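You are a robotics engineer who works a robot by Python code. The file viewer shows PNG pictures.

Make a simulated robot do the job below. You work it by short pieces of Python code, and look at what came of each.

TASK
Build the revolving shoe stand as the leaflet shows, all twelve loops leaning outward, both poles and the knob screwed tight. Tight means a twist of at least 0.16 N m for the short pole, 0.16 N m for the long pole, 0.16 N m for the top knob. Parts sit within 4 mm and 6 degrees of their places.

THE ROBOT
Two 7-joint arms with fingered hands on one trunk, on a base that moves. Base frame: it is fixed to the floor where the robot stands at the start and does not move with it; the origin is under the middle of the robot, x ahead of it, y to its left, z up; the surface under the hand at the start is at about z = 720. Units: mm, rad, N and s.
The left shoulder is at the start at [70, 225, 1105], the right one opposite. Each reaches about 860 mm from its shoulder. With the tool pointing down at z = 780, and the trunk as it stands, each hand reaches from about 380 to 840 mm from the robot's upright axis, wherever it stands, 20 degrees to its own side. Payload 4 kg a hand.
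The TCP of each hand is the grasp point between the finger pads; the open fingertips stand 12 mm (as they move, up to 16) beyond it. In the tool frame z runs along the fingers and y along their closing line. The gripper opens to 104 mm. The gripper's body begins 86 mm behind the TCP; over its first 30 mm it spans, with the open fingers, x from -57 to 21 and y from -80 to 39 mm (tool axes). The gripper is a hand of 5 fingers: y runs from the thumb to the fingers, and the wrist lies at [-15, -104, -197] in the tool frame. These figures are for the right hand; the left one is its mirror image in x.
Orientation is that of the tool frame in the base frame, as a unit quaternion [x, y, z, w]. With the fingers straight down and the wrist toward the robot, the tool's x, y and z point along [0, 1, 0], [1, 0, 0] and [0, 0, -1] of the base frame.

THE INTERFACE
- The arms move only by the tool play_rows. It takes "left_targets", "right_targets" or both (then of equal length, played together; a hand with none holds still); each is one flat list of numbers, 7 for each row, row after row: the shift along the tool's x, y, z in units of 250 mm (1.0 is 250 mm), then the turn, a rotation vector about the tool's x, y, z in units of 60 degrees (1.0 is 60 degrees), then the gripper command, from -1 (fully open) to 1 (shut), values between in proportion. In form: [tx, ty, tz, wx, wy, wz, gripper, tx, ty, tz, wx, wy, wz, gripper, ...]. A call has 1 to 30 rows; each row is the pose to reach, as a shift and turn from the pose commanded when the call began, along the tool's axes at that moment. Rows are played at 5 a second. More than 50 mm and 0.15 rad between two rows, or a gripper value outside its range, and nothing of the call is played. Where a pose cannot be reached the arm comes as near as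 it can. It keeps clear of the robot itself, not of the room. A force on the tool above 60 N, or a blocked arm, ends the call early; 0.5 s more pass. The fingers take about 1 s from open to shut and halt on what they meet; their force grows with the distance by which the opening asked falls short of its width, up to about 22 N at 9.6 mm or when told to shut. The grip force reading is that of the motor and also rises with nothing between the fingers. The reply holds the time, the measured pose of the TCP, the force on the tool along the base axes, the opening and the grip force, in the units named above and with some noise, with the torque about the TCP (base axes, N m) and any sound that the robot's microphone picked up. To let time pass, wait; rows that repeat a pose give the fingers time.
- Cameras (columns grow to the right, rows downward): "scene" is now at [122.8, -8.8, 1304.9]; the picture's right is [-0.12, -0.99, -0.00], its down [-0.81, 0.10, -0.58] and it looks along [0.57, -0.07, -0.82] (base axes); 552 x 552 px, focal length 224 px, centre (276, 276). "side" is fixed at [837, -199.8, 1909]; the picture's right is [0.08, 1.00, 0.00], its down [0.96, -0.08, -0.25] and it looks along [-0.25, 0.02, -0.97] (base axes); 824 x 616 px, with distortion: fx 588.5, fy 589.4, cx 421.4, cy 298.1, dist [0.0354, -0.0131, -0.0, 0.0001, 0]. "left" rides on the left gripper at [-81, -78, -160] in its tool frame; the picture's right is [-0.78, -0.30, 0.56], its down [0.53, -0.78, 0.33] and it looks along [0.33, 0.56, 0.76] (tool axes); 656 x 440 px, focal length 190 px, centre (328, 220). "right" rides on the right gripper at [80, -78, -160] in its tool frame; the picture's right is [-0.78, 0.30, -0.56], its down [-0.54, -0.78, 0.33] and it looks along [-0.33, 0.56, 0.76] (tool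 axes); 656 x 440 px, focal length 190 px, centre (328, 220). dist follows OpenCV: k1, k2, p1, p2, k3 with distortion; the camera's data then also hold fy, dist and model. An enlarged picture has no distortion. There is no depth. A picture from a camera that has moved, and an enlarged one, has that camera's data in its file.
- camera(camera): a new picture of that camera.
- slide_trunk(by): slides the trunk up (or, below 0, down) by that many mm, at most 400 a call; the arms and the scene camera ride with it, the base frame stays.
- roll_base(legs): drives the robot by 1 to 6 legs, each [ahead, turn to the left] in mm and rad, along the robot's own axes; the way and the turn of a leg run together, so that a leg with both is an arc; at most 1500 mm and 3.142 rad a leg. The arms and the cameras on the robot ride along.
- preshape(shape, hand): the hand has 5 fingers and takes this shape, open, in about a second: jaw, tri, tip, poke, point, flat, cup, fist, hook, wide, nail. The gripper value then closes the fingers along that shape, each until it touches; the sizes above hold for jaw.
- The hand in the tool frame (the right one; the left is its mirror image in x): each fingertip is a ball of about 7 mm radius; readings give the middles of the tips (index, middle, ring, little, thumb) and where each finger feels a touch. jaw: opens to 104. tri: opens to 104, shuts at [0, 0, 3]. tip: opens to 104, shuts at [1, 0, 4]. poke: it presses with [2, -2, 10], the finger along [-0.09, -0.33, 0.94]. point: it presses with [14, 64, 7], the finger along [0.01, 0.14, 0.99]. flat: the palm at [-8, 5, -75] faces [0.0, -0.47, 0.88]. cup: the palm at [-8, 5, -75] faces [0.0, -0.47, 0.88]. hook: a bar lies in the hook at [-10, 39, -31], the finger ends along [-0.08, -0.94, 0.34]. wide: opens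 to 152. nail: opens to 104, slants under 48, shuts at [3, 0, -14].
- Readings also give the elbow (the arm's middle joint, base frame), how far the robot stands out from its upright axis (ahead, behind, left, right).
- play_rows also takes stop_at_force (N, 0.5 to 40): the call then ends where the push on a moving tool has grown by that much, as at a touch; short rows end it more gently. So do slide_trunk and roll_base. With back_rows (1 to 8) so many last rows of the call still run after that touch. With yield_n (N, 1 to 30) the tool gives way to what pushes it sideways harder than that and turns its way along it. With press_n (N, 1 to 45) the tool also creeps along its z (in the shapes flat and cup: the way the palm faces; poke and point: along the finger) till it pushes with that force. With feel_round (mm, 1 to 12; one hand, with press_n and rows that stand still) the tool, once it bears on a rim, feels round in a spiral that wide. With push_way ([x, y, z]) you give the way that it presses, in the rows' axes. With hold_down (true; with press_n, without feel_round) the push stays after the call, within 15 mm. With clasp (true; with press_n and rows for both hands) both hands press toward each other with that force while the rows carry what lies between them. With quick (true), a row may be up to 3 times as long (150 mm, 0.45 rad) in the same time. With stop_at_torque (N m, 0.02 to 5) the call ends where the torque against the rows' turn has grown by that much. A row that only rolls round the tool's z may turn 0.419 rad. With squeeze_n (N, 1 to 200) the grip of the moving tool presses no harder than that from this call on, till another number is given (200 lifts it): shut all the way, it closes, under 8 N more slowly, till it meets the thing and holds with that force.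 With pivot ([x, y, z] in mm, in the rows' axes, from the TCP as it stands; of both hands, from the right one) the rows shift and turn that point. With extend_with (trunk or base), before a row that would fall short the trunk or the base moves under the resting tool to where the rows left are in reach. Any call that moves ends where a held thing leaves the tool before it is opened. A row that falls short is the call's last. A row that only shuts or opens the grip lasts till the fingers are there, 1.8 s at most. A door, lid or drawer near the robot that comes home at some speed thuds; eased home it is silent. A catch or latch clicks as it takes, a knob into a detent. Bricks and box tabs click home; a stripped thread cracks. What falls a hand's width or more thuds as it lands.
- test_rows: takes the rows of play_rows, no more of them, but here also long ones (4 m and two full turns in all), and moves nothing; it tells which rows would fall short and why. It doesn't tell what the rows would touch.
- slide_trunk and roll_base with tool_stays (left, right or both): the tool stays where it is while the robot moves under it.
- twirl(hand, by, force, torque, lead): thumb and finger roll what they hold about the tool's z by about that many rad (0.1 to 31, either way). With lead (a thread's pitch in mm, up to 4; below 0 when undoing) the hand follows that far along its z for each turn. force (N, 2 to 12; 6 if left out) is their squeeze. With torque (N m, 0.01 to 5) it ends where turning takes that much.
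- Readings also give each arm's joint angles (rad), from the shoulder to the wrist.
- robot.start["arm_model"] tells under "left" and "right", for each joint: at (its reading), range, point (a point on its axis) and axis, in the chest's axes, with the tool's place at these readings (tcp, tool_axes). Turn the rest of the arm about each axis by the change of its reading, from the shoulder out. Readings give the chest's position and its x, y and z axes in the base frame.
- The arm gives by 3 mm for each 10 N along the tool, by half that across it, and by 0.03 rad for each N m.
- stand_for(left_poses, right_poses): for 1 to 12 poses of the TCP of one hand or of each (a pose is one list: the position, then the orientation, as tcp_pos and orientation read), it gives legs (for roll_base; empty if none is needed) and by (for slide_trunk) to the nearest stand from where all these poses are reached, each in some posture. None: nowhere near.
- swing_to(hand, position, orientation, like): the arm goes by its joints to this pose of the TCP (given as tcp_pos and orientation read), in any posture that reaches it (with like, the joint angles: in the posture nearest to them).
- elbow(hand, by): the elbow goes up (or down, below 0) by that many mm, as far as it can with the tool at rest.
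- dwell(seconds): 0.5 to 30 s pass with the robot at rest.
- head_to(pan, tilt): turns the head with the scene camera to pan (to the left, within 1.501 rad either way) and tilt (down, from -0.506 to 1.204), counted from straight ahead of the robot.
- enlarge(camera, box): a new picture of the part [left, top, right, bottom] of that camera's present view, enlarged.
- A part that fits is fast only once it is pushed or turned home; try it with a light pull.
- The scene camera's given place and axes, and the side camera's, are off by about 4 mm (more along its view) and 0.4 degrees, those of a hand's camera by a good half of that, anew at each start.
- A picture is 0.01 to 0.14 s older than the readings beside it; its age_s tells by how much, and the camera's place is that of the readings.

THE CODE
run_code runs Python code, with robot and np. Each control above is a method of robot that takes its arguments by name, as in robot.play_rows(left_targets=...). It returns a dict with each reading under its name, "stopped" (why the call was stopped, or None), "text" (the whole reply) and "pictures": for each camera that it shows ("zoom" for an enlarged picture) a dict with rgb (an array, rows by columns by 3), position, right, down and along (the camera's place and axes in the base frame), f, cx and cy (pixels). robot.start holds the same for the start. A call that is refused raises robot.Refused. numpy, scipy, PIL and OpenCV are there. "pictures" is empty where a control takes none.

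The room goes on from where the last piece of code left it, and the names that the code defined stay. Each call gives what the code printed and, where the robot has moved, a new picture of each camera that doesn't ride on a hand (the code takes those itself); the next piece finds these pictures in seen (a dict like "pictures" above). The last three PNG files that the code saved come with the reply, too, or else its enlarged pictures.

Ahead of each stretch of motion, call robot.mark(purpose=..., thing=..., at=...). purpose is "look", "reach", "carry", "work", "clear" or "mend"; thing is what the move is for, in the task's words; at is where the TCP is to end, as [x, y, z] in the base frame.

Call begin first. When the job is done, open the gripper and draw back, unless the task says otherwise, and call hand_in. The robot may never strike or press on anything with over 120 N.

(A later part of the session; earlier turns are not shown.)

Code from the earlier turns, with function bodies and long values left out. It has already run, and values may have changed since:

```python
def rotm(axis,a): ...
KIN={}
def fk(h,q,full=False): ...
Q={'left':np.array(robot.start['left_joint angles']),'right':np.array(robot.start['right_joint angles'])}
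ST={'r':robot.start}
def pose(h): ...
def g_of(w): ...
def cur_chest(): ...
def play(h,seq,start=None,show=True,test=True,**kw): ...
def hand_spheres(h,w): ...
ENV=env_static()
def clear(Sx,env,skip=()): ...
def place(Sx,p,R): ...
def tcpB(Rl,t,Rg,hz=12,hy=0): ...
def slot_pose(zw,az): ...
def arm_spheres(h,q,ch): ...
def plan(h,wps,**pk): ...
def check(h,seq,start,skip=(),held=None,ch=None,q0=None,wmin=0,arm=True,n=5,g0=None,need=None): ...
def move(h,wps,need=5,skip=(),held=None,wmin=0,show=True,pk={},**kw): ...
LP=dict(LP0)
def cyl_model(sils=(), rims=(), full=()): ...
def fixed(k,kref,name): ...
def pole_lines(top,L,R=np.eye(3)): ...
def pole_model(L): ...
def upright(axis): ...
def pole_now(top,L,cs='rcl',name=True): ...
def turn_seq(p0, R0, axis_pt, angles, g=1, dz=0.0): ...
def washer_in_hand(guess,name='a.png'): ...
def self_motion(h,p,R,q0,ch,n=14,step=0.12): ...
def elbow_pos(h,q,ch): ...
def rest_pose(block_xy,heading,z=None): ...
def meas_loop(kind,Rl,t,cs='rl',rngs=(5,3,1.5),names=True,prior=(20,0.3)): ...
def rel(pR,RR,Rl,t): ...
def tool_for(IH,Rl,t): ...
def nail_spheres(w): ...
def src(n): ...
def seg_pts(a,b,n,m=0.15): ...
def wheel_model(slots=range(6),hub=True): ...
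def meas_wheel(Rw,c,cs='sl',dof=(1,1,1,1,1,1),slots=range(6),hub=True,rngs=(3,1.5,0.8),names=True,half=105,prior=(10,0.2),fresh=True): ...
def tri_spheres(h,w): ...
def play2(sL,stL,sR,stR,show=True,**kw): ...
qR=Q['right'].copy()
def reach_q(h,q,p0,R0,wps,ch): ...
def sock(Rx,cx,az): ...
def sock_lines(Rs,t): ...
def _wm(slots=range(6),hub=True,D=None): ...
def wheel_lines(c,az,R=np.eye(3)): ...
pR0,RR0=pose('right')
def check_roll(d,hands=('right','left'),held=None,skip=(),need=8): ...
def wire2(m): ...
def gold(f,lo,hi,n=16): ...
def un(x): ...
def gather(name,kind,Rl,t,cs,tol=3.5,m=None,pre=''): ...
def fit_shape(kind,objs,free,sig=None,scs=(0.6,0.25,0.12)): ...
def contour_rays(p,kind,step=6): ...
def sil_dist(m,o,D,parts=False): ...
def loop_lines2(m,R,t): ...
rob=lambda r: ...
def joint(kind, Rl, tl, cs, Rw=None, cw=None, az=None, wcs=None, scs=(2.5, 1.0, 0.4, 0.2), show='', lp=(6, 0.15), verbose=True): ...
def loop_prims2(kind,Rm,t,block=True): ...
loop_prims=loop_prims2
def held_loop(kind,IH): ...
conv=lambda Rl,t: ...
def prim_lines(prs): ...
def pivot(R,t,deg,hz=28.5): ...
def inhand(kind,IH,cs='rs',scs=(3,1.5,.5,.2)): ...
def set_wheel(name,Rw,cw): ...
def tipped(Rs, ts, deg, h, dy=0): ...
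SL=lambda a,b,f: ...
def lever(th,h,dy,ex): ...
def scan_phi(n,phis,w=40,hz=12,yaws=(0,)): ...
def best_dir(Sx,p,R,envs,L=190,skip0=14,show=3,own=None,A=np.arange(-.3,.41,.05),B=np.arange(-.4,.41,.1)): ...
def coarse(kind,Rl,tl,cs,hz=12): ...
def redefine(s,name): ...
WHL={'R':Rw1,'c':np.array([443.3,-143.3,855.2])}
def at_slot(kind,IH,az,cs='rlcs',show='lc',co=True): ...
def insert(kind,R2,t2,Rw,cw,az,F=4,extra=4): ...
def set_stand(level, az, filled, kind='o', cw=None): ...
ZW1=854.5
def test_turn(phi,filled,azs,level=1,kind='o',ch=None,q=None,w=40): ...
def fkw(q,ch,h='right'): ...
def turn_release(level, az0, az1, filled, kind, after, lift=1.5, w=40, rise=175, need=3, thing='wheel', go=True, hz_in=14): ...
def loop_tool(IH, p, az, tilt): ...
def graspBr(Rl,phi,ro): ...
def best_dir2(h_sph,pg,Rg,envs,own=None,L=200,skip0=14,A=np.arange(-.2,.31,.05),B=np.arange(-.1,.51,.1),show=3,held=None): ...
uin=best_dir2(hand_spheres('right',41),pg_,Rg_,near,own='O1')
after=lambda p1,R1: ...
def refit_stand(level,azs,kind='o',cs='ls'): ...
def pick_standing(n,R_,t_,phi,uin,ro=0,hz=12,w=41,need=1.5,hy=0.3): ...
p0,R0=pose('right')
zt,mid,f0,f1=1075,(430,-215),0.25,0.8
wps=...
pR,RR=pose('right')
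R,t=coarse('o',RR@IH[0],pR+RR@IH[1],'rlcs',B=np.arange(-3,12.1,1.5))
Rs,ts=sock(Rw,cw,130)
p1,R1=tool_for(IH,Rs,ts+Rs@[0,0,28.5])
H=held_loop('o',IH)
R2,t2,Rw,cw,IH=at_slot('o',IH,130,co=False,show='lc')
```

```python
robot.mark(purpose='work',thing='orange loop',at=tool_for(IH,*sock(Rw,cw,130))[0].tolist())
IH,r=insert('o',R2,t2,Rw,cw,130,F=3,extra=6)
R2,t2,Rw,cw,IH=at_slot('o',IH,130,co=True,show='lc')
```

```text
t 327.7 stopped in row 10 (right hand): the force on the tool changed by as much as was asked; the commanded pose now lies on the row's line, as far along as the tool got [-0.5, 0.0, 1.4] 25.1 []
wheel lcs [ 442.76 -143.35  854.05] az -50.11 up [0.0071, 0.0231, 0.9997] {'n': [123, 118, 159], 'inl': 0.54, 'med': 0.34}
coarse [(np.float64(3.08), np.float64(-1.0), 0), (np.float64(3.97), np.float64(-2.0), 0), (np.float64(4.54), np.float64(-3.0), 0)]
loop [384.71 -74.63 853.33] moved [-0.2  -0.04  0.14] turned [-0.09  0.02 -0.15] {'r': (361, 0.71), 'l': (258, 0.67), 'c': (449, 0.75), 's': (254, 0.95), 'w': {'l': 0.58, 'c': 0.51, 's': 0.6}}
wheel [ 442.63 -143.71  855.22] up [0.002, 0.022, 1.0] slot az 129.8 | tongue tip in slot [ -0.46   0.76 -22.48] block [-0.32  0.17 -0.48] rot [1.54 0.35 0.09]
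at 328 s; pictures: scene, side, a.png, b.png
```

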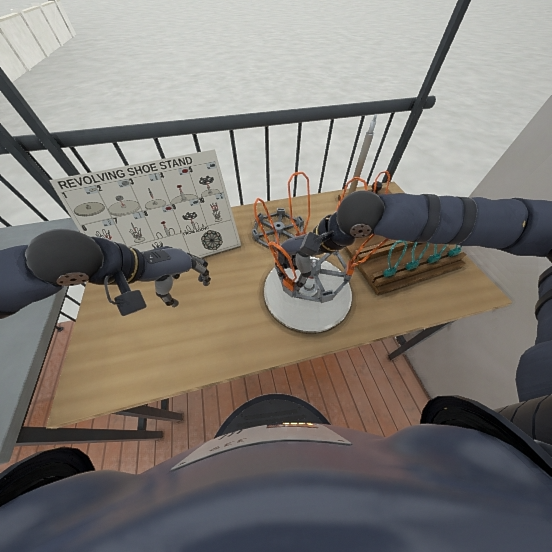

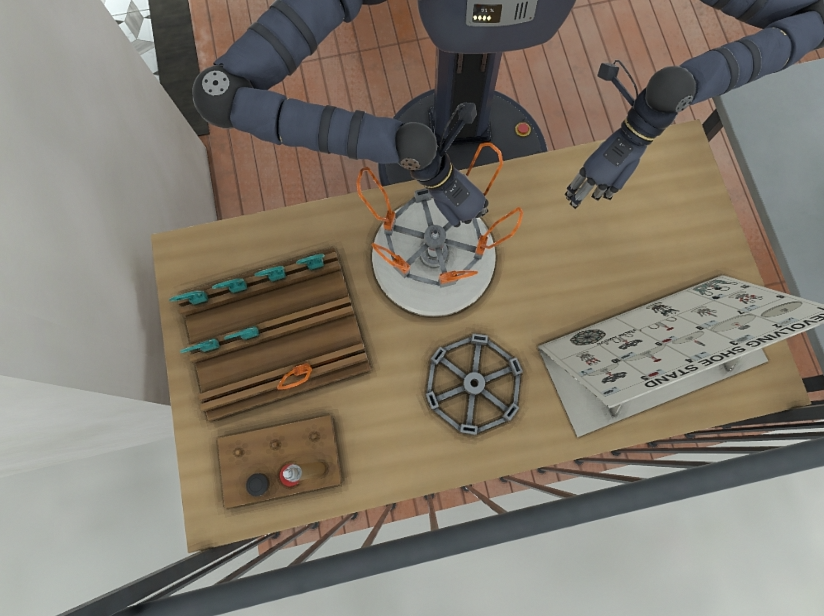

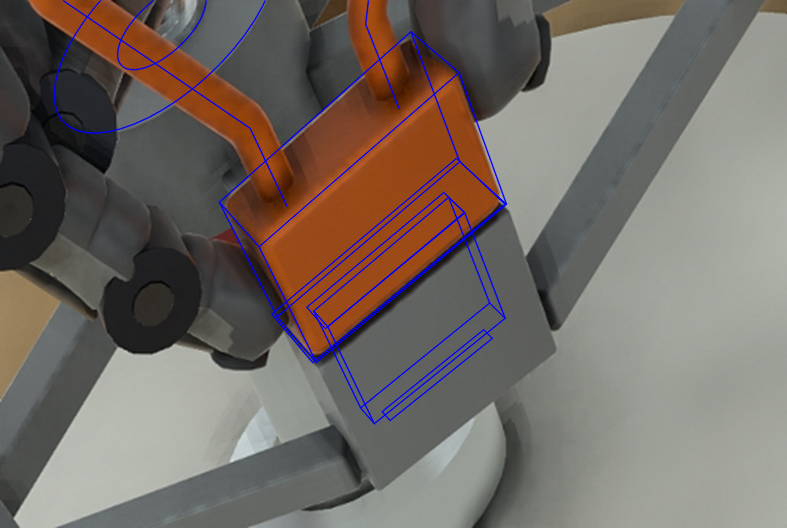

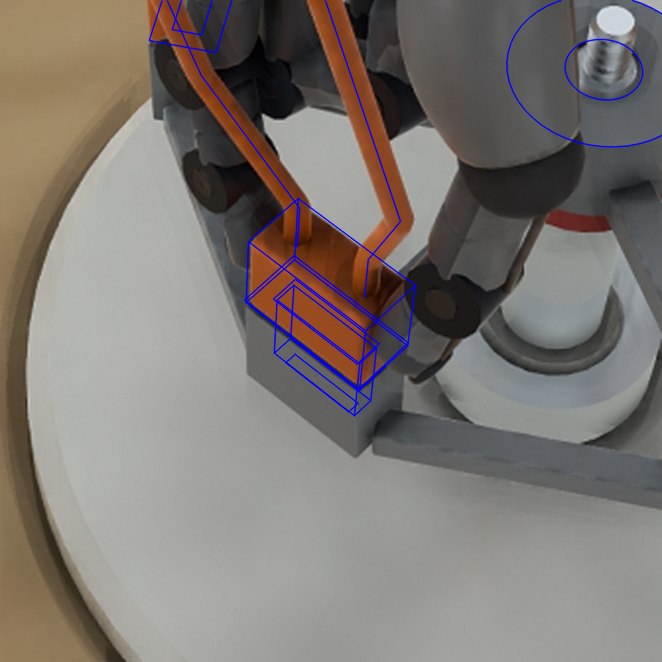

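```python
ch=cur_chest()
print('direct at 190..')
for az in (190,175,160,145,130,120):
  for phi,ro in ((11,0),(11,-8),(11,8),(6,0),(16,0)):
    set_stand(1,az,(-60,-120,-180,-240,-300),'o'); Rs,ts=slot_pose(ZW1,az); Rg_=graspBr(Rs,phi,ro); pg_=tcpB(Rs,ts,Rg_)
    q,e,m,j,me=reach_q('right',Q['right'],*pose('right'),[(pg_+[0,0,150],Rg_,0),(pg_,Rg_,0)],ch)
    print(az,phi,ro,clear(place(hand_spheres('right',40),pg_,Rg_),ENV,('wheel1',))[:2],clear(arm_spheres('right',q,ch),ENV)[:2],f'e{e:.0f} m{m:.2f} j{j}',q)
try: turn_release(1,130,65,(-60,-120,-180,-240),'o',lambda p1,R1:[],go=False,need=-99)
except Exception as e: print(e)
```

```text
direct at 190..
190 11 0 [(6.7, 'S4'), (29.1, 'S0')] [(0.9, 'S4'), (61.5, 'S3')] e0 m0.33 j4 [ 1.36  1.03 -1.45  1.99  2.04 -1.24 -0.83]
190 11 -8 [(-10.1, 'S4'), (33.2, 'S0')] [(-8.8, 'S4'), (51.3, 'S3')] e0 m0.33 j4 [ 1.28  1.07 -1.41  1.95  2.16 -1.2  -0.98]
190 11 8 [(24.3, 'S0'), (31.5, 'S4')] [(3.2, 'S4'), (77.8, 'S3')] e0 m0.33 j4 [ 1.42  0.97 -1.49  2.02  1.94 -1.29 -0.69]
190 6 0 [(4.7, 'S4'), (30.9, 'S0')] [(3.7, 'S4'), (77.8, 'S3')] e0 m0.33 j4 [ 1.36  1.07 -1.45  2.05  1.99 -1.17 -0.84]
190 16 0 [(13.0, 'S4'), (27.4, 'S0')] [(-8.0, 'S4'), (45.2, 'S3')] e0 m0.33 j4 [ 1.35  0.99 -1.45  1.92  2.09 -1.3  -0.81]
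175 11 0 [(6.7, 'S4'), (29.1, 'S0')] [(2.0, 'S4'), (61.5, 'S3')] e0 m0.33 j4 [ 1.37  1.06 -1.48  2.1   1.92 -1.05 -0.51]
175 11 -8 [(-10.1, 'S4'), (33.2, 'S0')] [(-6.9, 'S4'), (51.3, 'S3')] e0 m0.32 j4 [ 1.3   1.13 -1.45  2.09  2.03 -0.96 -0.69]
175 11 8 [(24.3, 'S0'), (31.5, 'S4')] [(4.1, 'S4'), (77.8, 'S3')] e0 m0.33 j4 [ 1.44  0.98 -1.52  2.09  1.83 -1.15 -0.37]
175 6 0 [(4.7, 'S4'), (30.9, 'S0')] [(4.0, 'S4'), (77.8, 'S3')] e0 m0.32 j4 [ 1.39  1.09 -1.5   2.16  1.83 -1.   -0.49]
175 16 0 [(13.0, 'S4'), (27.4, 'S0')] [(0.2, 'S4'), (45.2, 'S3')] e0 m0.33 j4 [ 1.36  1.03 -1.47  2.03  1.99 -1.1  -0.53]
160 11 0 [(6.7, 'S4'), (29.1, 'S0')] [(4.9, 'S4'), (61.5, 'S3')] e0 m0.31 j4 [ 1.4   1.06 -1.53  2.19  1.7  -0.91 -0.12]
160 11 -8 [(-10.1, 'S4'), (33.2, 'S0')] [(-6.9, 'S4'), (51.3, 'S3')] e0 m0.29 j4 [ 1.33  1.14 -1.51  2.21  1.77 -0.77 -0.27]
160 11 8 [(24.3, 'S0'), (31.5, 'S4')] [(8.4, 'S4'), (63.0, 'S3')] e0 m0.33 j4 [ 1.46  0.97 -1.56  2.16  1.67 -1.04 -0.01]
160 6 0 [(4.7, 'S4'), (30.9, 'S0')] [(4.4, 'S4'), (77.8, 'S3')] e0 m0.26 j4 [ 1.42  1.07 -1.55  2.25  1.58 -0.89 -0.05]
160 16 0 [(13.0, 'S4'), (27.4, 'S0')] [(10.0, 'S4'), (45.2, 'S3')] e0 m0.33 j4 [ 1.38  1.05 -1.51  2.13  1.82 -0.93 -0.18]
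145 11 0 [(6.7, 'S4'), (29.1, 'S0')] [(8.9, 'S4'), (48.6, 'S3')] e0 m0.25 j4 [ 1.43  1.02 -1.57  2.26  1.41 -0.85  0.36]
145 11 -8 [(-10.1, 'S4'), (33.2, 'S0')] [(-6.9, 'S4'), (51.3, 'S3')] e0 m0.19 j4 [ 1.36  1.11 -1.57  2.3   1.35 -0.69  0.31]
145 11 8 [(24.3, 'S0'), (31.5, 'S4')] [(18.0, 'S4'), (47.3, 'S3')] e0 m0.31 j4 [ 1.49  0.93 -1.59  2.2   1.47 -1.    0.4 ]
145 6 0 [(4.7, 'S4'), (30.9, 'S0')] [(5.8, 'S4'), (60.1, 'S3')] e0 m0.20 j4 [ 1.45  1.01 -1.59  2.31  1.28 -0.89  0.44]
145 16 0 [(13.0, 'S4'), (27.4, 'S0')] [(15.6, 'S4'), (37.0, 'S3')] e0 m0.29 j4 [ 1.41  1.03 -1.56  2.21  1.54 -0.83  0.27]
130 11 0 [(6.7, 'S4'), (29.1, 'S0')] [(9.7, 'S4'), (30.8, 'S3')] e0 m0.21 j4 [ 1.45  0.95 -1.6   2.3   1.12 -0.92  0.84]
130 11 -8 [(-10.1, 'S4'), (33.2, 'S0')] [(-6.9, 'S4'), (36.1, 'S3')] e0 m0.13 j4 [ 1.37  1.03 -1.59  2.36  0.93 -0.8   0.89]
130 11 8 [(24.3, 'S0'), (31.5, 'S4')] [(27.9, 'S3'), (30.0, 'S4')] e0 m0.29 j4 [ 1.51  0.87 -1.61  2.22  1.28 -1.03  0.79]
130 6 0 [(4.7, 'S4'), (30.9, 'S0')] [(7.7, 'S4'), (41.0, 'S3')] e0 m0.18 j4 [ 1.48  0.92 -1.62  2.33  1.03 -0.99  0.89]
130 16 0 [(13.0, 'S4'), (27.4, 'S0')] [(16.0, 'S4'), (20.0, 'S3')] e0 m0.24 j4 [ 1.42  0.98 -1.59  2.26  1.22 -0.85  0.77]
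120 11 0 [(6.7, 'S4'), (29.1, 'S0')] [(9.7, 'S4'), (17.0, 'S3')] e0 m0.20 j4 [ 1.46  0.89 -1.62  2.3   0.97 -1.01  1.11]
120 11 -8 [(-10.1, 'S4'), (33.2, 'S0')] [(-6.9, 'S4'), (22.1, 'S3')] e0 m0.11 j4 [ 1.38  0.95 -1.61  2.38  0.74 -0.94  1.18]
120 11 8 [(24.3, 'S0'), (31.5, 'S4')] [(16.7, 'S3'), (33.6, 'S4')] e0 m0.29 j4 [ 1.52  0.82 -1.63  2.21  1.17 -1.08  1.04]
120 6 0 [(4.7, 'S4'), (30.9, 'S0')] [(7.7, 'S4'), (25.0, 'S3')] e0 m0.18 j4 [ 1.5   0.84 -1.64  2.32  0.92 -1.1   1.15]
120 16 0 [(13.0, 'S4'), (27.4, 'S0')] [(8.0, 'S3'), (16.0, 'S4')] e0 m0.22 j4 [ 1.43  0.93 -1.6   2.28  1.03 -0.92  1.07]
turn: clearance (3.0, 'S3') margin 0.32 0.0
8 rows; ik err 0.0 margin 0.29 j 6 | ['hand-S4:3.7@0', 'arm-S2:7.5@0', 'hand-S0:18.8@2', 'arm-S3:29.4@0', 'hand-pole1:37.2@0', 'hand-S3:62.4@0'] q [ 1.77  0.65 -1.33  2.02  1.32 -1.72  1.85]
at 328 s; pictures: none, as the robot has not moved
```

```python
az=190
for phi,ro in ((11,10),(11,14),(11,18),(6,10),(6,14),(6,18),(3,12),(8,12),(8,16)):
    set_stand(1,az,(-60,-120,-180,-240,-300),'o'); Rs,ts=slot_pose(ZW1,az); Rg_=graspBr(Rs,phi,ro); pg_=tcpB(Rs,ts,Rg_)
    q,e,m,j,me=reach_q('right',Q['right'],*pose('right'),[(pg_+[0,0,150],Rg_,0),(pg_,Rg_,0)],ch)
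    E=dict(ENV); E['own']=loop_prims('o',Rs,ts)[1:8]
    print(az,phi,ro,clear(place(hand_spheres('right',40),pg_,Rg_),E)[:4],clear(arm_spheres('right',q,ch),ENV)[:2],f'e{e:.0f} m{m:.2f} j{j}',q)
set_stand(1,130,(0,-60,-120,-180,-240),'o')
k,Rl,tl=LP['O2']
for phi,ro in ((11,10),(11,14),(8,12),(6,14)):
    Rg_=graspBr(Rl,phi,ro); pg_=tcpB(Rl,tl,Rg_); E=dict(ENV); E['O2']=ENV['O2'][1:8]
    q,e,m,j,me=reach_q('right',qR,pR0,RR0,[(pg_+[0,0,160],Rg_,0),(pg_,None,0)],ch)
    print(phi,ro,clear(place(hand_spheres('right',41),pg_,Rg_),E)[:5],clear(arm_spheres('right',q,ch),ENV)[:2],e,m,j)
print(ST['r']['right_elbow'], fk('right',Q['right'],True)[2]@ch[1].T+ch[0])
```

```text
190 11 10 [(2.6, 'own'), (5.6, 'wheel1'), (22.7, 'S0'), (37.3, 'S4')] [(5.1, 'S4'), (82.4, 'S3')] e0 m0.33 j4 [ 1.44  0.95 -1.5   2.02  1.92 -1.3  -0.65]
190 11 14 [(2.4, 'own'), (4.3, 'wheel1'), (18.8, 'S0'), (40.0, 'S4')] [(10.5, 'S4'), (92.2, 'S3')] e0 m0.33 j4 [ 1.47  0.92 -1.53  2.03  1.87 -1.33 -0.59]
190 11 18 [(2.8, 'own'), (3.2, 'wheel1'), (13.6, 'S0'), (41.0, 'pole1')] [(14.4, 'S4'), (98.2, 'S3')] e0 m0.34 j4 [ 1.49  0.88 -1.55  2.04  1.83 -1.37 -0.53]
190 6 10 [(-1.4, 'own'), (5.6, 'wheel1'), (23.6, 'S0'), (34.8, 'S4')] [(11.0, 'S4'), (96.9, 'S3')] e0 m0.33 j4 [ 1.45  0.99 -1.51  2.09  1.86 -1.25 -0.66]
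190 6 14 [(-1.5, 'own'), (4.3, 'wheel1'), (18.2, 'S0'), (40.9, 'S4')] [(15.4, 'S4'), (106.2, 'S3')] e0 m0.33 j4 [ 1.48  0.95 -1.53  2.1   1.81 -1.29 -0.59]
190 6 18 [(-0.5, 'own'), (3.1, 'wheel1'), (12.8, 'S0'), (42.3, 'S4')] [(21.5, 'S4'), (112.6, 'S3')] e0 m0.33 j4 [ 1.51  0.91 -1.55  2.1   1.77 -1.32 -0.53]
190 3 12 [(-4.1, 'own'), (4.9, 'wheel1'), (21.3, 'S0'), (38.5, 'S4')] [(17.3, 'S4'), (110.0, 'S3')] e0 m0.33 j4 [ 1.47  0.99 -1.52  2.13  1.8  -1.24 -0.63]
190 8 12 [(0.0, 'own'), (4.9, 'wheel1'), (21.1, 'S0'), (39.8, 'S4')] [(10.5, 'S4'), (95.8, 'S3')] e0 m0.33 j4 [ 1.46  0.96 -1.52  2.07  1.86 -1.29 -0.62]
190 8 16 [(0.4, 'own'), (3.7, 'wheel1'), (15.6, 'S0'), (41.2, 'S4')] [(16.3, 'S4'), (105.5, 'S3')] e0 m0.33 j4 [ 1.49  0.92 -1.54  2.07  1.82 -1.32 -0.56]
11 10 [(-1.1, 'rack'), (2.7, 'O2'), (20.1, 'T5'), (42.9, 'table'), (88.3, 'board')] [(68.3, 'S4'), (70.3, 'S3')] 0.00012863896731564025 0.4780764877089263 4
11 14 [(-3.0, 'rack'), (2.5, 'O2'), (17.8, 'T5'), (41.1, 'table'), (86.0, 'T6')] [(73.6, 'S4'), (81.1, 'S3')] 0.00016692504337862467 0.47979615908014805 4
8 12 [(-2.1, 'rack'), (0.0, 'O2'), (21.2, 'T5'), (42.0, 'table'), (88.1, 'board')] [(64.0, 'S4'), (72.9, 'S3')] 0.00019503811534976376 0.4801699060408735 4
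6 14 [(-3.0, 'rack'), (-1.5, 'O2'), (22.0, 'T5'), (41.0, 'table'), (86.7, 'T6')] [(61.2, 'S4'), (70.3, 'O2')] 0.0002409014009035511 0.48184264380800546 4
[271.5, -466.4, 1082.8] [[  45.85 -154.82 1104.42]
 [  46.25 -224.82 1104.43]
 [ 108.62 -301.51 1099.04]
 [ 269.41 -467.89 1084.42]
 [ 314.77 -377.65 1078.36]
 [ 370.47 -174.49 1069.6 ]
 [ 383.24 -148.35 1022.95]]
at 328 s; pictures: none, as the robot has not moved
```

```python
k,Rl,tl=LP['O2']; Rg2=graspBr(Rl,11,7); pg2=tcpB(Rl,tl,Rg2,hz=12.5)
set_stand(1,75,(0,-60,-120,-180,-240),'o')
uin=best_dir2(hand_spheres('right',41),pg2,Rg2,('T5','T6','T1','T2','long'),own='O2')
for az1 in (85,75,70):
  for lift in (6,10):
    print(az1,lift)
    try: turn_release(1,130,az1,(-60,-120,-180,-240),'o',lambda p1,R1:[(np.r_[(p1[:2]+pg2[:2])/2,1085],SL(R1,Rg2,0.55),g_of(41)),(pg2+uin*290+[-15,20,0],Rg2,None),(pg2+uin*190,Rg2,None)],go=False,need=-99,lift=lift,rise=200)
    except Exception as e: print(e)
```

```text
([(6.9, 'O2'), (19.2, 'T5'), (65.4, 'S3'), (66.4, 'S2')], -0.2, 0.0)
([(6.1, 'O2'), (19.6, 'T5'), (65.5, 'S3'), (66.4, 'S2')], -0.15, 0.0)
([(5.9, 'O2'), (20.2, 'T5'), (64.1, 'S3'), (65.0, 'S2')], -0.2, -0.1)
85 6
turn: clearance (5.7, 'S3') margin 0.32 0.0
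21 rows; ik err 0.0 margin 0.18 j 6 | ['hand-S4:3.7@0', 'arm-S3:8.6@0', 'hand-S0:18.8@2', 'hand-pole1:37.2@0', 'hand-S1:41.1@10', 'arm-S2:46.1@0'] q [ 1.71  0.86 -1.6   1.24  1.09 -1.62  1.76]
85 10
turn: clearance (7.4, 'S3') margin 0.32 0.0
21 rows; ik err 0.0 margin 0.18 j 6 | ['hand-S4:3.7@0', 'arm-S3:8.8@0', 'hand-S0:18.8@2', 'hand-pole1:37.2@0', 'hand-S1:41.1@10', 'arm-S2:46.3@0'] q [ 1.71  0.86 -1.6   1.24  1.09 -1.62  1.76]
75 6
turn: clearance (7.1, 'S3') margin 0.32 0.0
20 rows; ik err 0.0 margin 0.16 j 6 | ['hand-S4:3.7@0', 'hand-S0:18.8@2', 'arm-S3:19.0@0', 'arm-S2:24.3@0', 'hand-pole1:37.2@0', 'hand-S1:44.8@10'] q [ 1.69  0.86 -1.57  1.24  1.07 -1.64  1.75]
75 10
turn: clearance (10.6, 'S3') margin 0.32 0.0
20 rows; ik err 0.0 margin 0.16 j 6 | ['hand-S4:3.7@0', 'hand-S0:18.8@2', 'arm-S3:19.2@0', 'arm-S2:24.5@0', 'hand-pole1:37.2@0', 'hand-S1:44.8@10'] q [ 1.69  0.86 -1.57  1.24  1.07 -1.63  1.75]
70 6
turn: clearance (7.0, 'S3') margin 0.32 0.0
20 rows; ik err 0.0 margin 0.15 j 6 | ['hand-S4:3.7@0', 'arm-S2:15.3@0', 'hand-S0:18.8@2', 'arm-S3:24.2@0', 'hand-pole1:37.2@0', 'hand-S1:50.8@10'] q [ 1.68  0.86 -1.55  1.24  1.06 -1.64  1.75]
70 10
turn: clearance (10.5, 'S3') margin 0.32 0.0
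20 rows; ik err 0.0 margin 0.15 j 6 | ['hand-S4:3.7@0', 'arm-S2:15.6@0', 'hand-S0:18.8@2', 'arm-S3:24.4@0', 'hand-pole1:37.2@0', 'hand-S1:50.8@10'] q [ 1.68  0.86 -1.56  1.24  1.07 -1.64  1.75]
at 328 s; pictures: none, as the robot has not moved
```

```python
r=turn_release(1,130,75,(-60,-120,-180,-240),'o',lambda p1,R1:[(np.r_[(p1[:2]+pg2[:2])/2,1085],SL(R1,Rg2,0.55),g_of(41)),(pg2+uin*290+[-15,20,0],Rg2,None),(pg2+uin*190,Rg2,None)],need=3,lift=7,rise=200)
WHL['R'],WHL['c']=meas_wheel(rotm([0,0,1],0)@WHL['R'],WHL['c'],'lcs',names=False,rngs=(5,3,1.5,.8),prior=(1.5,.08))
refit_stand(1,(75,15,-45,-105,-165),'o','ls')
R_,t_=joint('o',Rl,tl,'rcs',scs=(2.5,1,.4,.2),lp=(4,.04),show='rc')
```

```text
turn: clearance (8.0, 'S3') margin 0.32 0.0
20 rows; ik err 0.0 margin 0.16 j 6 | ['hand-S4:3.7@0', 'hand-S0:18.8@2', 'arm-S3:19.1@0', 'arm-S2:24.3@0', 'hand-pole1:37.2@0', 'hand-S1:44.8@10'] q [ 1.69  0.86 -1.57  1.24  1.07 -1.64  1.75]
turned None [0.1, -0.1, 1.0]
t 335.3 stopped: None
   right_tcp_pos: [631.0, -428.3, 962.9]
   right_contact_force: [0.7, -0.5, -0.3]
   right_wrist_torque: [0.0, -0.02, -0.02]
   right_width: 39.8
   right_finger_force: 0.0
   right_fingertips: [[0.3, 27.8, 4.1], [-8.0, -3.6, -48.1], [-25.7, -7.0, -55.1], [-37.2, -8.2, -62.2], [-0.7, -27.5, 2.7]]
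   right_joint angles: [1.667, 0.857, -1.538, 1.25, 1.049, -1.646, 1.745]
   right joints allow a turn about the tool's z of: [0.873, -2.618]
wheel lcs [ 442.91 -144.15  854.18] az -105.13 up [0.025, -0.0208, 0.9995] {'n': [178, 126, 176], 'inl': 0.69, 'med': 0.19}
75 [0.2  0.11 0.32] [0.54 0.08 0.25] {'l': (602, 0.57), 's': (557, 0.92), 'w': {}}
15 [-0.07  0.18  0.24] [-0.08  0.22 -0.81] {'l': (701, 0.44), 's': (422, 0.65), 'w': {}}
-45 [0.12 0.27 0.27] [-1.38 -0.02  0.01] {'l': (363, 0.41), 's': (466, 0.79), 'w': {}}
-105 [-0.13  0.29  0.43] [-1.33  0.06 -0.02] {'l': (141, 0.74), 's': (557, 0.85), 'w': {}}
-165 [-0.09  0.35  0.39] [-1.46 -0.01 -0.2 ] {'l': (104, 0.7), 's': (480, 0.87), 'w': {}}
loop [ 666.21 -420.66  762.5 ] moved [-0.27  0.4   0.91] turned [-0.21  0.19  0.14] {'r': (373, 0.91), 'c': (428, 0.82), 's': (559, 0.95), 'w': {}}
at 335 s; pictures: scene, side, a.png, b.png
```

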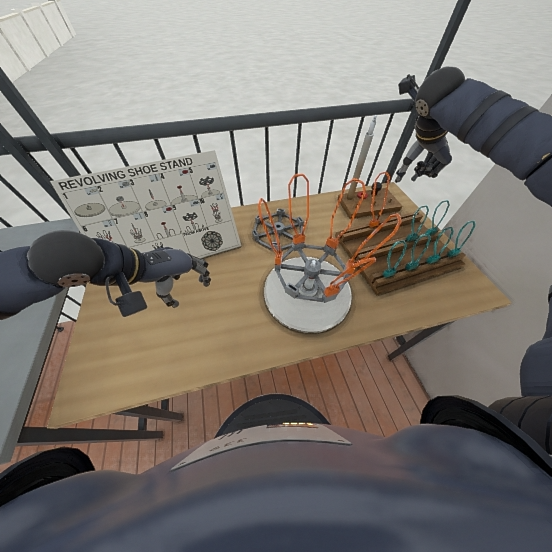

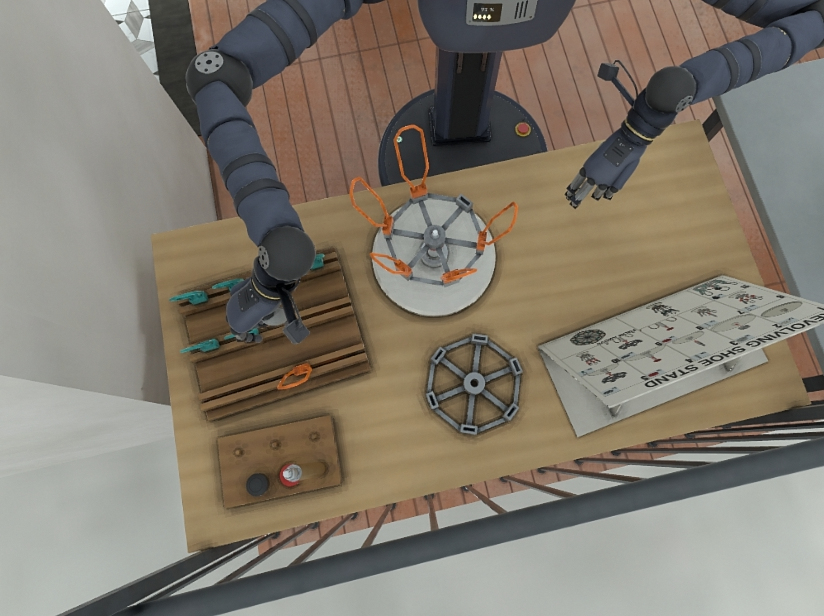

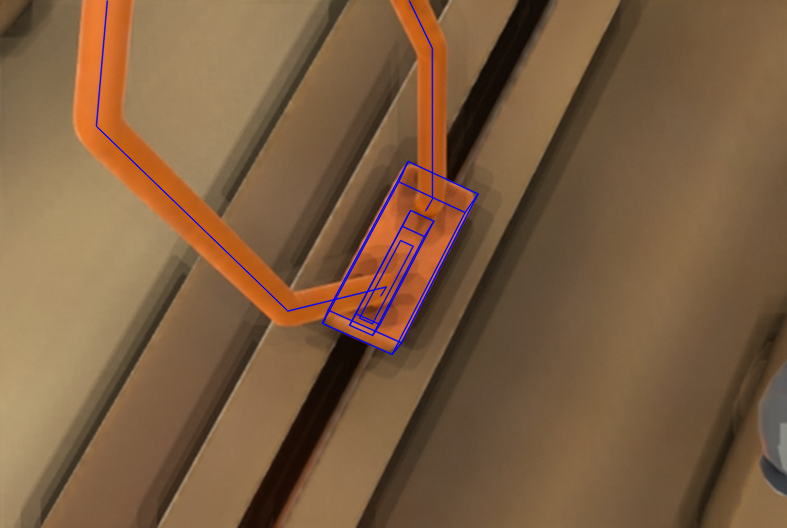

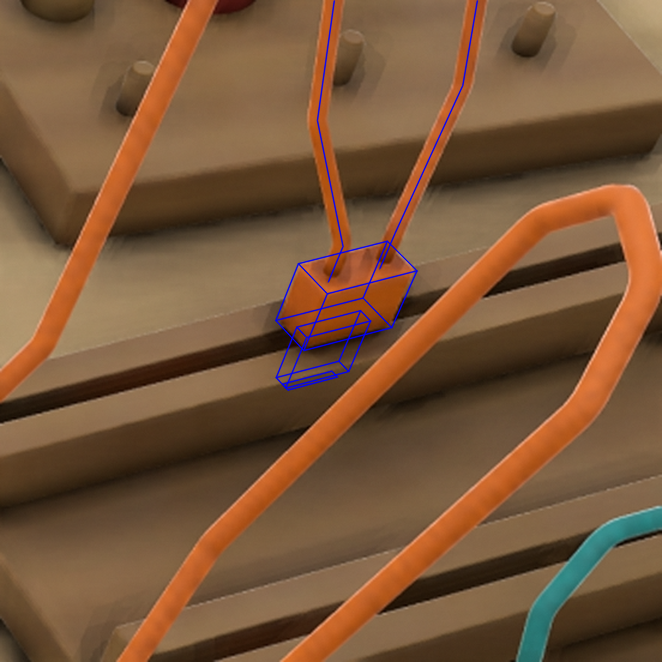

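```python
Rg2=graspBr(R_,11,8); pg2=tcpB(R_,t_,Rg2,hz=12.5)
robot.mark(purpose='reach',thing='orange loop',at=pg2.tolist())
R2,t2,IH=pick_standing('O2',R_,t_,11,uin,ro=8,hz=12.5)
print(IH)
```

```text
9 rows; ik err 0.0 margin 0.37 j 6 | ['hand-T5:18.7@6', 'hand-table:45.2@8', 'arm-S3:58.6@8', 'arm-S2:64.7@8', 'hand-S2:81.3@5', 'arm-T1:87.0@8'] q [ 1.37  0.69 -1.6   0.95  1.   -1.29  1.81]
None [-0.4, 0.4, 0.5] None off [-0.7  -1.58 -0.86]
loop [ 665.7  -421.23  763.12] moved [-0.51 -0.57  0.62] turned [ 0.09 -1.05  1.76] {'r': (295, 0.61), 'w': {}}
fingers in loop frame [[28.5, -1.1, 6.0], [-25.9, -0.5, 15.9]] camera ok True
grip 25.8 14.0 [[0.1, 15.3, 3.8], None, None, None, [-0.8, -17.0, 1.4]]
coarse [(np.float64(0.78), np.float64(0.0), np.float64(4.0)), (np.float64(0.78), np.float64(0.0), np.float64(5.0)), (np.float64(0.79), np.float64(0.0), np.float64(3.0))]
loop [ 665.55 -421.94  762.6 ] moved [ 0.06 -1.53 -0.53] turned [ 0.46 -1.92 -2.09] {'r': (235, 0.69), 'w': {}}
fingers [[18.8, 0.1, 8.5], [-21.0, 0.3, 14.8]]
(array([[ 0.02,  0.98,  0.18],
       [ 0.99,  0.  , -0.12],
       [-0.12,  0.18, -0.98]]), array([-1.94,  1.26, 15.1 ]))
at 339 s; pictures: scene, side, a.png
```

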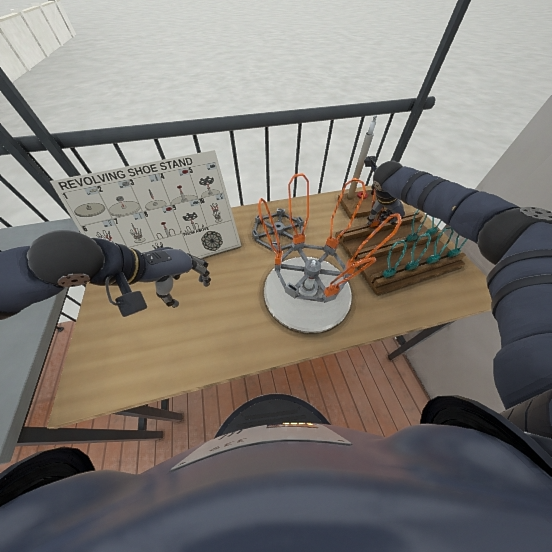

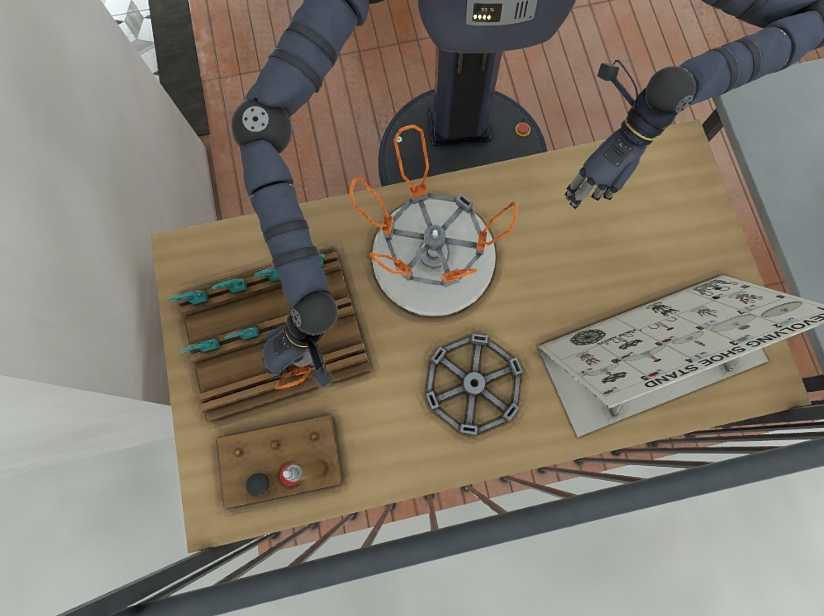

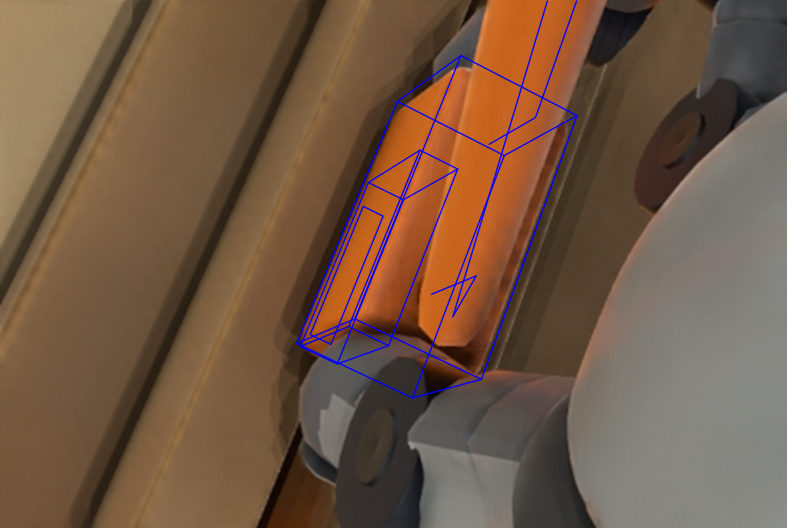

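```python
ENV.pop('O2',None); set_wheel('wheel1',WHL['R'],WHL['c'])
H=held_loop('o',IH); p0,R0=pose('right'); Rs,ts=sock(WHL['R'],WHL['c'],135); p1,R1=tool_for(IH,Rs,ts+Rs@[0,0,50])
wps=[(p0+[0,0,32],None,None),(p0+[-15,15,170],R0,None),(np.array([575,-335,1060]),SL(R0,R1,0.3),None),(np.array([450,-200,1080]),SL(R0,R1,0.8),None),(np.r_[p1[:2]+[4,-8],1030],R1,None),(p1,R1,None)]
seq,s0=plan('right',wps,ease=(3,3)); check('right',seq,s0,skip=('rack',),held=H,n=8)
```

```text
26 rows; ik err 0.0 margin 0.3 j 4 | ['hand-T5:18.7@0', 'held-S2:23.3@14', 'held-table:27.6@0', 'held-wheel1:27.9@25', 'hand-S0:31.8@25', 'hand-S2:41.9@13', 'hand-S4:48.8@25', 'hand-table:52.8@0'] q [ 1.48  0.91 -1.41  2.21  1.47 -1.13  0.62]
at 339 s; pictures: none, as the robot has not moved
```

```python
robot.mark(purpose='carry',thing='orange loop',at=p1.tolist())
r=play('right',seq,s0,show=False); print(r['stopped'],r['right_width'],r['right_contact_force'])
pR,RR=pose('right'); R,t=coarse('o',RR@IH[0],pR+RR@IH[1],'rlcs',B=np.arange(-3,7.1,1.5)); IH=rel(pR,RR,R,t)
R2,t2,Rw,cw,IH=at_slot('o',IH,135,co=False,show='lc')
```

```text
None 25.2 [-0.4, -0.9, -0.1]
coarse [(np.float64(4.51), np.float64(-3.0), np.float64(3.0)), (np.float64(4.56), np.float64(-2.0), np.float64(3.0)), (np.float64(4.77), np.float64(-4.0), np.float64(1.5))]
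wheel lcs [ 442.91 -144.05  854.14] az -105.03 up [0.0251, -0.0211, 0.9995] {'n': [158, 125, 151], 'inl': 0.61, 'med': 0.31}
loop [382.69 -79.72 906.8 ] moved [ 0.86  0.41 -1.7 ] turned [-0.26 -1.3  -0.02] {'r': (339, 0.7), 'l': (175, 0.75), 'c': (512, 0.73), 's': (215, 0.93), 'w': {'l': 0.68, 'c': 0.72, 's': 0.53}}
wheel [ 443.2  -144.35  854.02] up [0.02, -0.02, 1.0] slot az 134.8 | tongue tip in slot [ 1.89 -1.29 28.32] block [ 2.57 -0.06 50.27] rot [-3.21  1.76 -0.21]
at 344 s; pictures: scene, side, a.png, b.png
```

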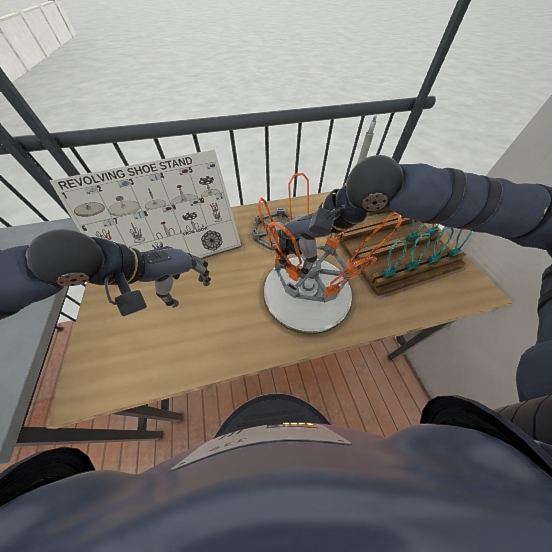

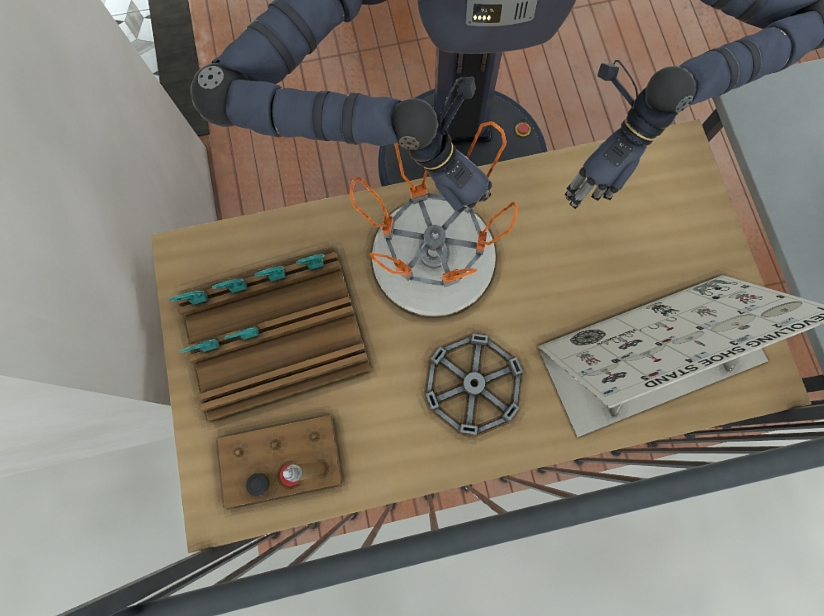

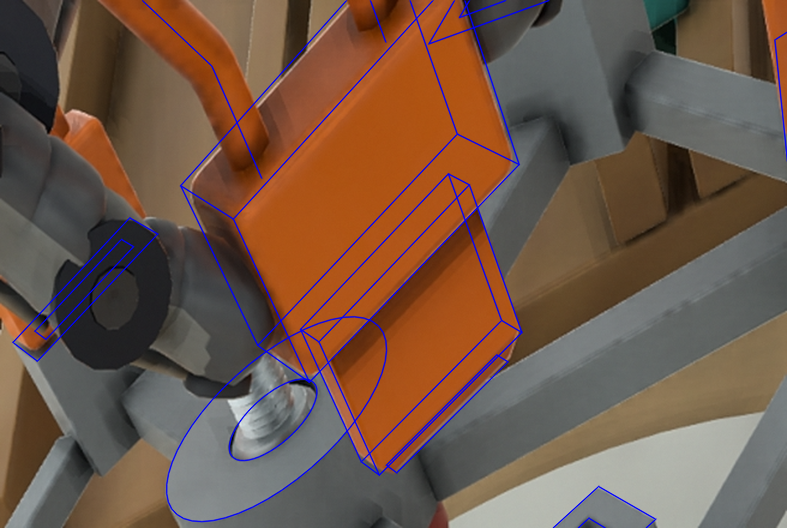

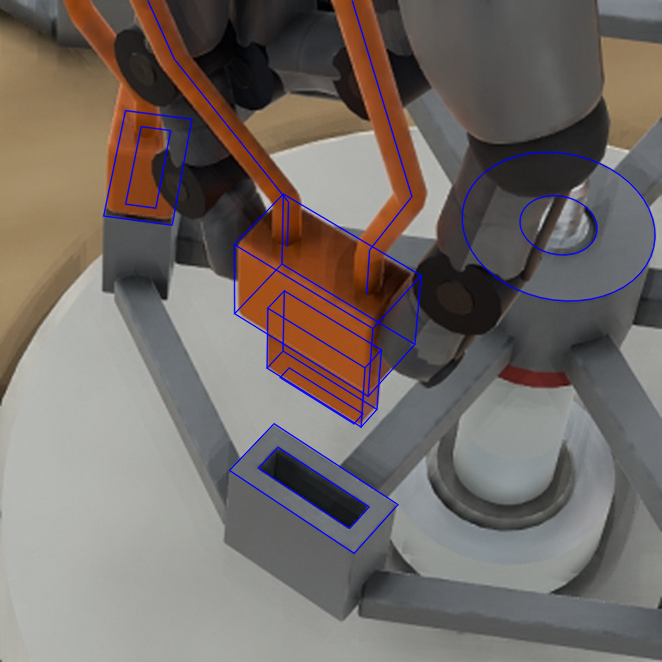

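```python
def fine_and_insert(kind,IH,Rw,cw,az,F=3,extra=6,thing='orange loop',cs='rlcs'):
    Rs,ts=sock(Rw,cw,az); p1,R1=tool_for(IH,Rs,ts+Rs@[0,0,28.5]); H=held_loop(kind,IH)
    r=move('right',[(p1+[0,0,5],R1,None),(p1,R1,None)],need=3,held=H,show=False,pk=dict(step=14,ease=(1,2)))
    R2,t2,Rw,cw,IH=at_slot(kind,IH,az,cs=cs,co=False,show='')
    Rs,ts=sock(Rw,cw,az); e=Rs.T@(t2+R2@[0,0,-22]-ts)
    if np.abs(e[:2]).max()>2.0 or not 3<e[2]<10: print('NOT INSERTED'); return R2,t2,Rw,cw,IH
    robot.mark(purpose='work',thing=thing,at=tool_for(IH,Rs,ts)[0].tolist())
    IH,r=insert(kind,R2,t2,Rw,cw,az,F=F,extra=extra)
    return at_slot(kind,IH,az,cs=cs,co=True,show=''.join(c for c in 'lc' if c in cs))
R2,t2,Rw,cw,IH=fine_and_insert('o',IH,Rw,cw,135)
```

```text
4 rows; ik err 0.0 margin 0.3 j 4 | ['held-wheel1:5.8@3', 'hand-S0:29.2@3', 'hand-wheel1:33.1@3', 'hand-S4:40.1@3', 'arm-S4:43.2@3'] q [ 1.42  0.95 -1.42  2.21  1.45 -1.04  0.59]
wheel lcs [ 442.89 -144.07  854.21] az -105.12 up [0.0254, -0.0221, 0.9994] {'n': [132, 101, 141], 'inl': 0.61, 'med': 0.3}
loop [379.67 -79.84 884.86] moved [0.34 0.3  0.01] turned [ 0.08 -0.07  0.02] {'r': (370, 0.65), 'l': (176, 0.72), 'c': (435, 0.8), 's': (236, 0.96), 'w': {'l': 0.71, 'c': 0.67, 's': 0.57}}
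wheel [ 441.95 -142.99  853.78] up [0.022, -0.021, 1.0] slot az 134.8 | tongue tip in slot [ 0.3  -0.43  6.37] block [ 0.23 -0.41 28.37] rot [-0.06 -0.18 -0.1 ]
t 348.4 stopped in row 10 (right hand): the force on the tool changed by as much as was asked; the commanded pose now lies on the row's line, as far along as the tool got [-0.3, 0.8, 1.7] 25.2 []
wheel lcs [ 442.07 -142.84  853.92] az -105.37 up [0.0151, -0.0228, 0.9996] {'n': [80, 91, 145], 'inl': 0.46, 'med': 0.42}
coarse [(np.float64(3.28), np.float64(-1.0), 0), (np.float64(3.81), np.float64(-2.0), 0), (np.float64(4.61), np.float64(0.0), 0)]
loop [378.   -79.71 851.59] moved [-0.58 -0.51  0.32] turned [-0.51  0.26  0.31] {'r': (355, 0.72), 'l': (214, 0.71), 'c': (413, 0.73), 's': (248, 0.96), 'w': {'l': 0.45, 'c': 0.43, 's': 0.4}}
wheel [ 441.05 -142.6   853.79] up [0.008, -0.009, 1.0] slot az 134.5 | tongue tip in slot [ -1.03  -1.1  -25.23] block [-0.91 -0.98 -3.23] rot [-0.33  0.3   0.71]
at 348 s; pictures: scene, side, a.png, b.png
```

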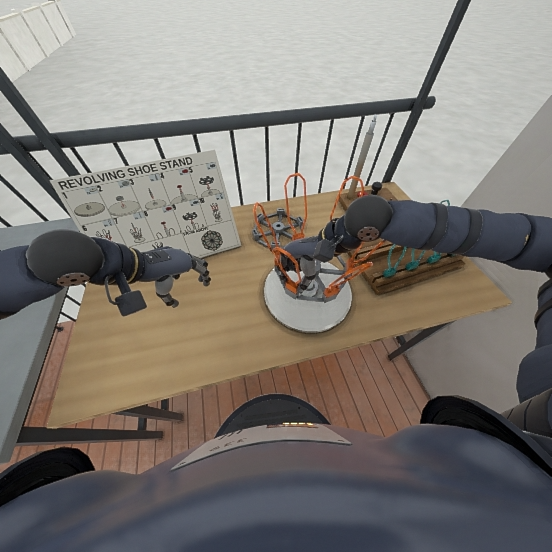

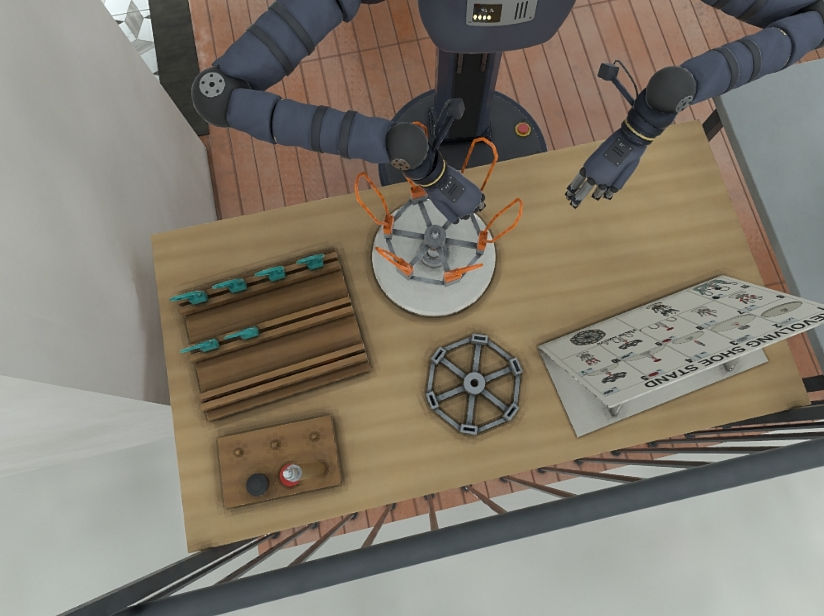

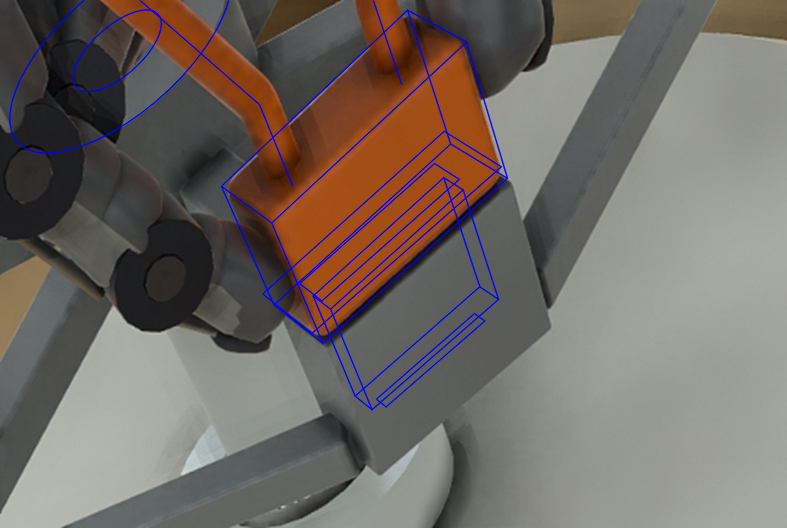

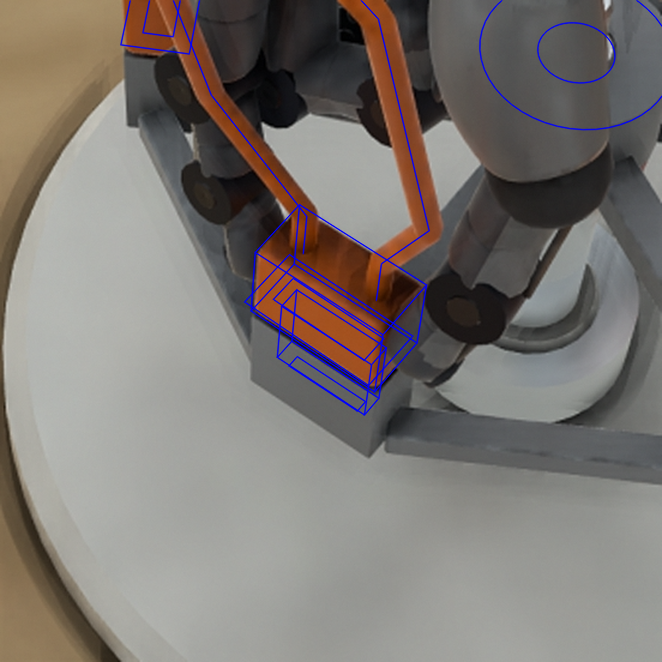

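```python
print([l for l in robot.start['text'].split('\n') if 'trunk' in l or 'stands' in l]); print([l for l in ST['r']['text'].split('\n') if 'trunk' in l or 'stands' in l])
print(KIN['right']['lim'])
Rp,top=pole_now(np.array([854.8,-397.4,1033.]),290,cs='cs',name=True)
print(ENV['long'],ENV['knob'],ENV['pegs'],ENV['board'])
```

```text
['trunk travel left (down, up): [-600.0, 340.0]', 'stands out: [666.0, 270.0, 308.0, 574.0]']
['trunk travel left (down, up): [-600.0, 340.0]', 'stands out: [482.0, 270.0, 586.0, 545.0]']
[[-1.15  2.97]
 [-0.4   2.57]
 [-2.57  2.57]
 [ 0.03  2.51]
 [-2.86  2.86]
 [-2.01  2.01]
 [-3.    3.  ]]
pole top [ 854.88 -397.59 1033.9 ] axis [0.001, 0.0015, 1.0] foot [ 854.59 -398.02  743.9 ] {'n': [123, 125], 'inl': 0.76, 'med': 0.12}
[('cyl', array([ 854.76, -397.41, 1033.35]), 5, np.float64(1017.3501947880227), np.float64(1033.3501947880227)), ('cyl', array([ 854.76, -397.41, 1033.35]), 7.8, np.float64(982.3501947880227), np.float64(1017.3501947880227)), ('cyl', array([ 854.76, -397.41, 1033.35]), 12.5, np.float64(742.3501947880227), np.float64(982.3501947880227))] [('cyl', array([ 871.8 , -506.64,  790.05]), 20, np.float64(765.0543062689286), np.float64(790.0543062689286)), ('cyl', array([ 871.8 , -506.64,  790.05]), 11, 742, np.float64(765.0543062689286))] [('cyl', array([ 811.48, -548.6 ,  759.55]), 4.5, 742, np.float64(759.5453666255647)), ('cyl', array([ 803.2 , -479.34,  758.75]), 4.5, 742, np.float64(758.7518146385949)), ('cyl', array([ 794.71, -404.25,  853.31]), 4.5, 742, np.float64(758.7518146385949))] [('box', array([ 833.18, -475.76,  729.71]), array([[ 0.11,  0.99,  0.  ],
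       [-0.99,  0.11,  0.  ],
       [ 0.  ,  0.  ,  1.  ]]), array([109.,  64.,  11.]))]
at 348 s; pictures: a.png, b.png
```

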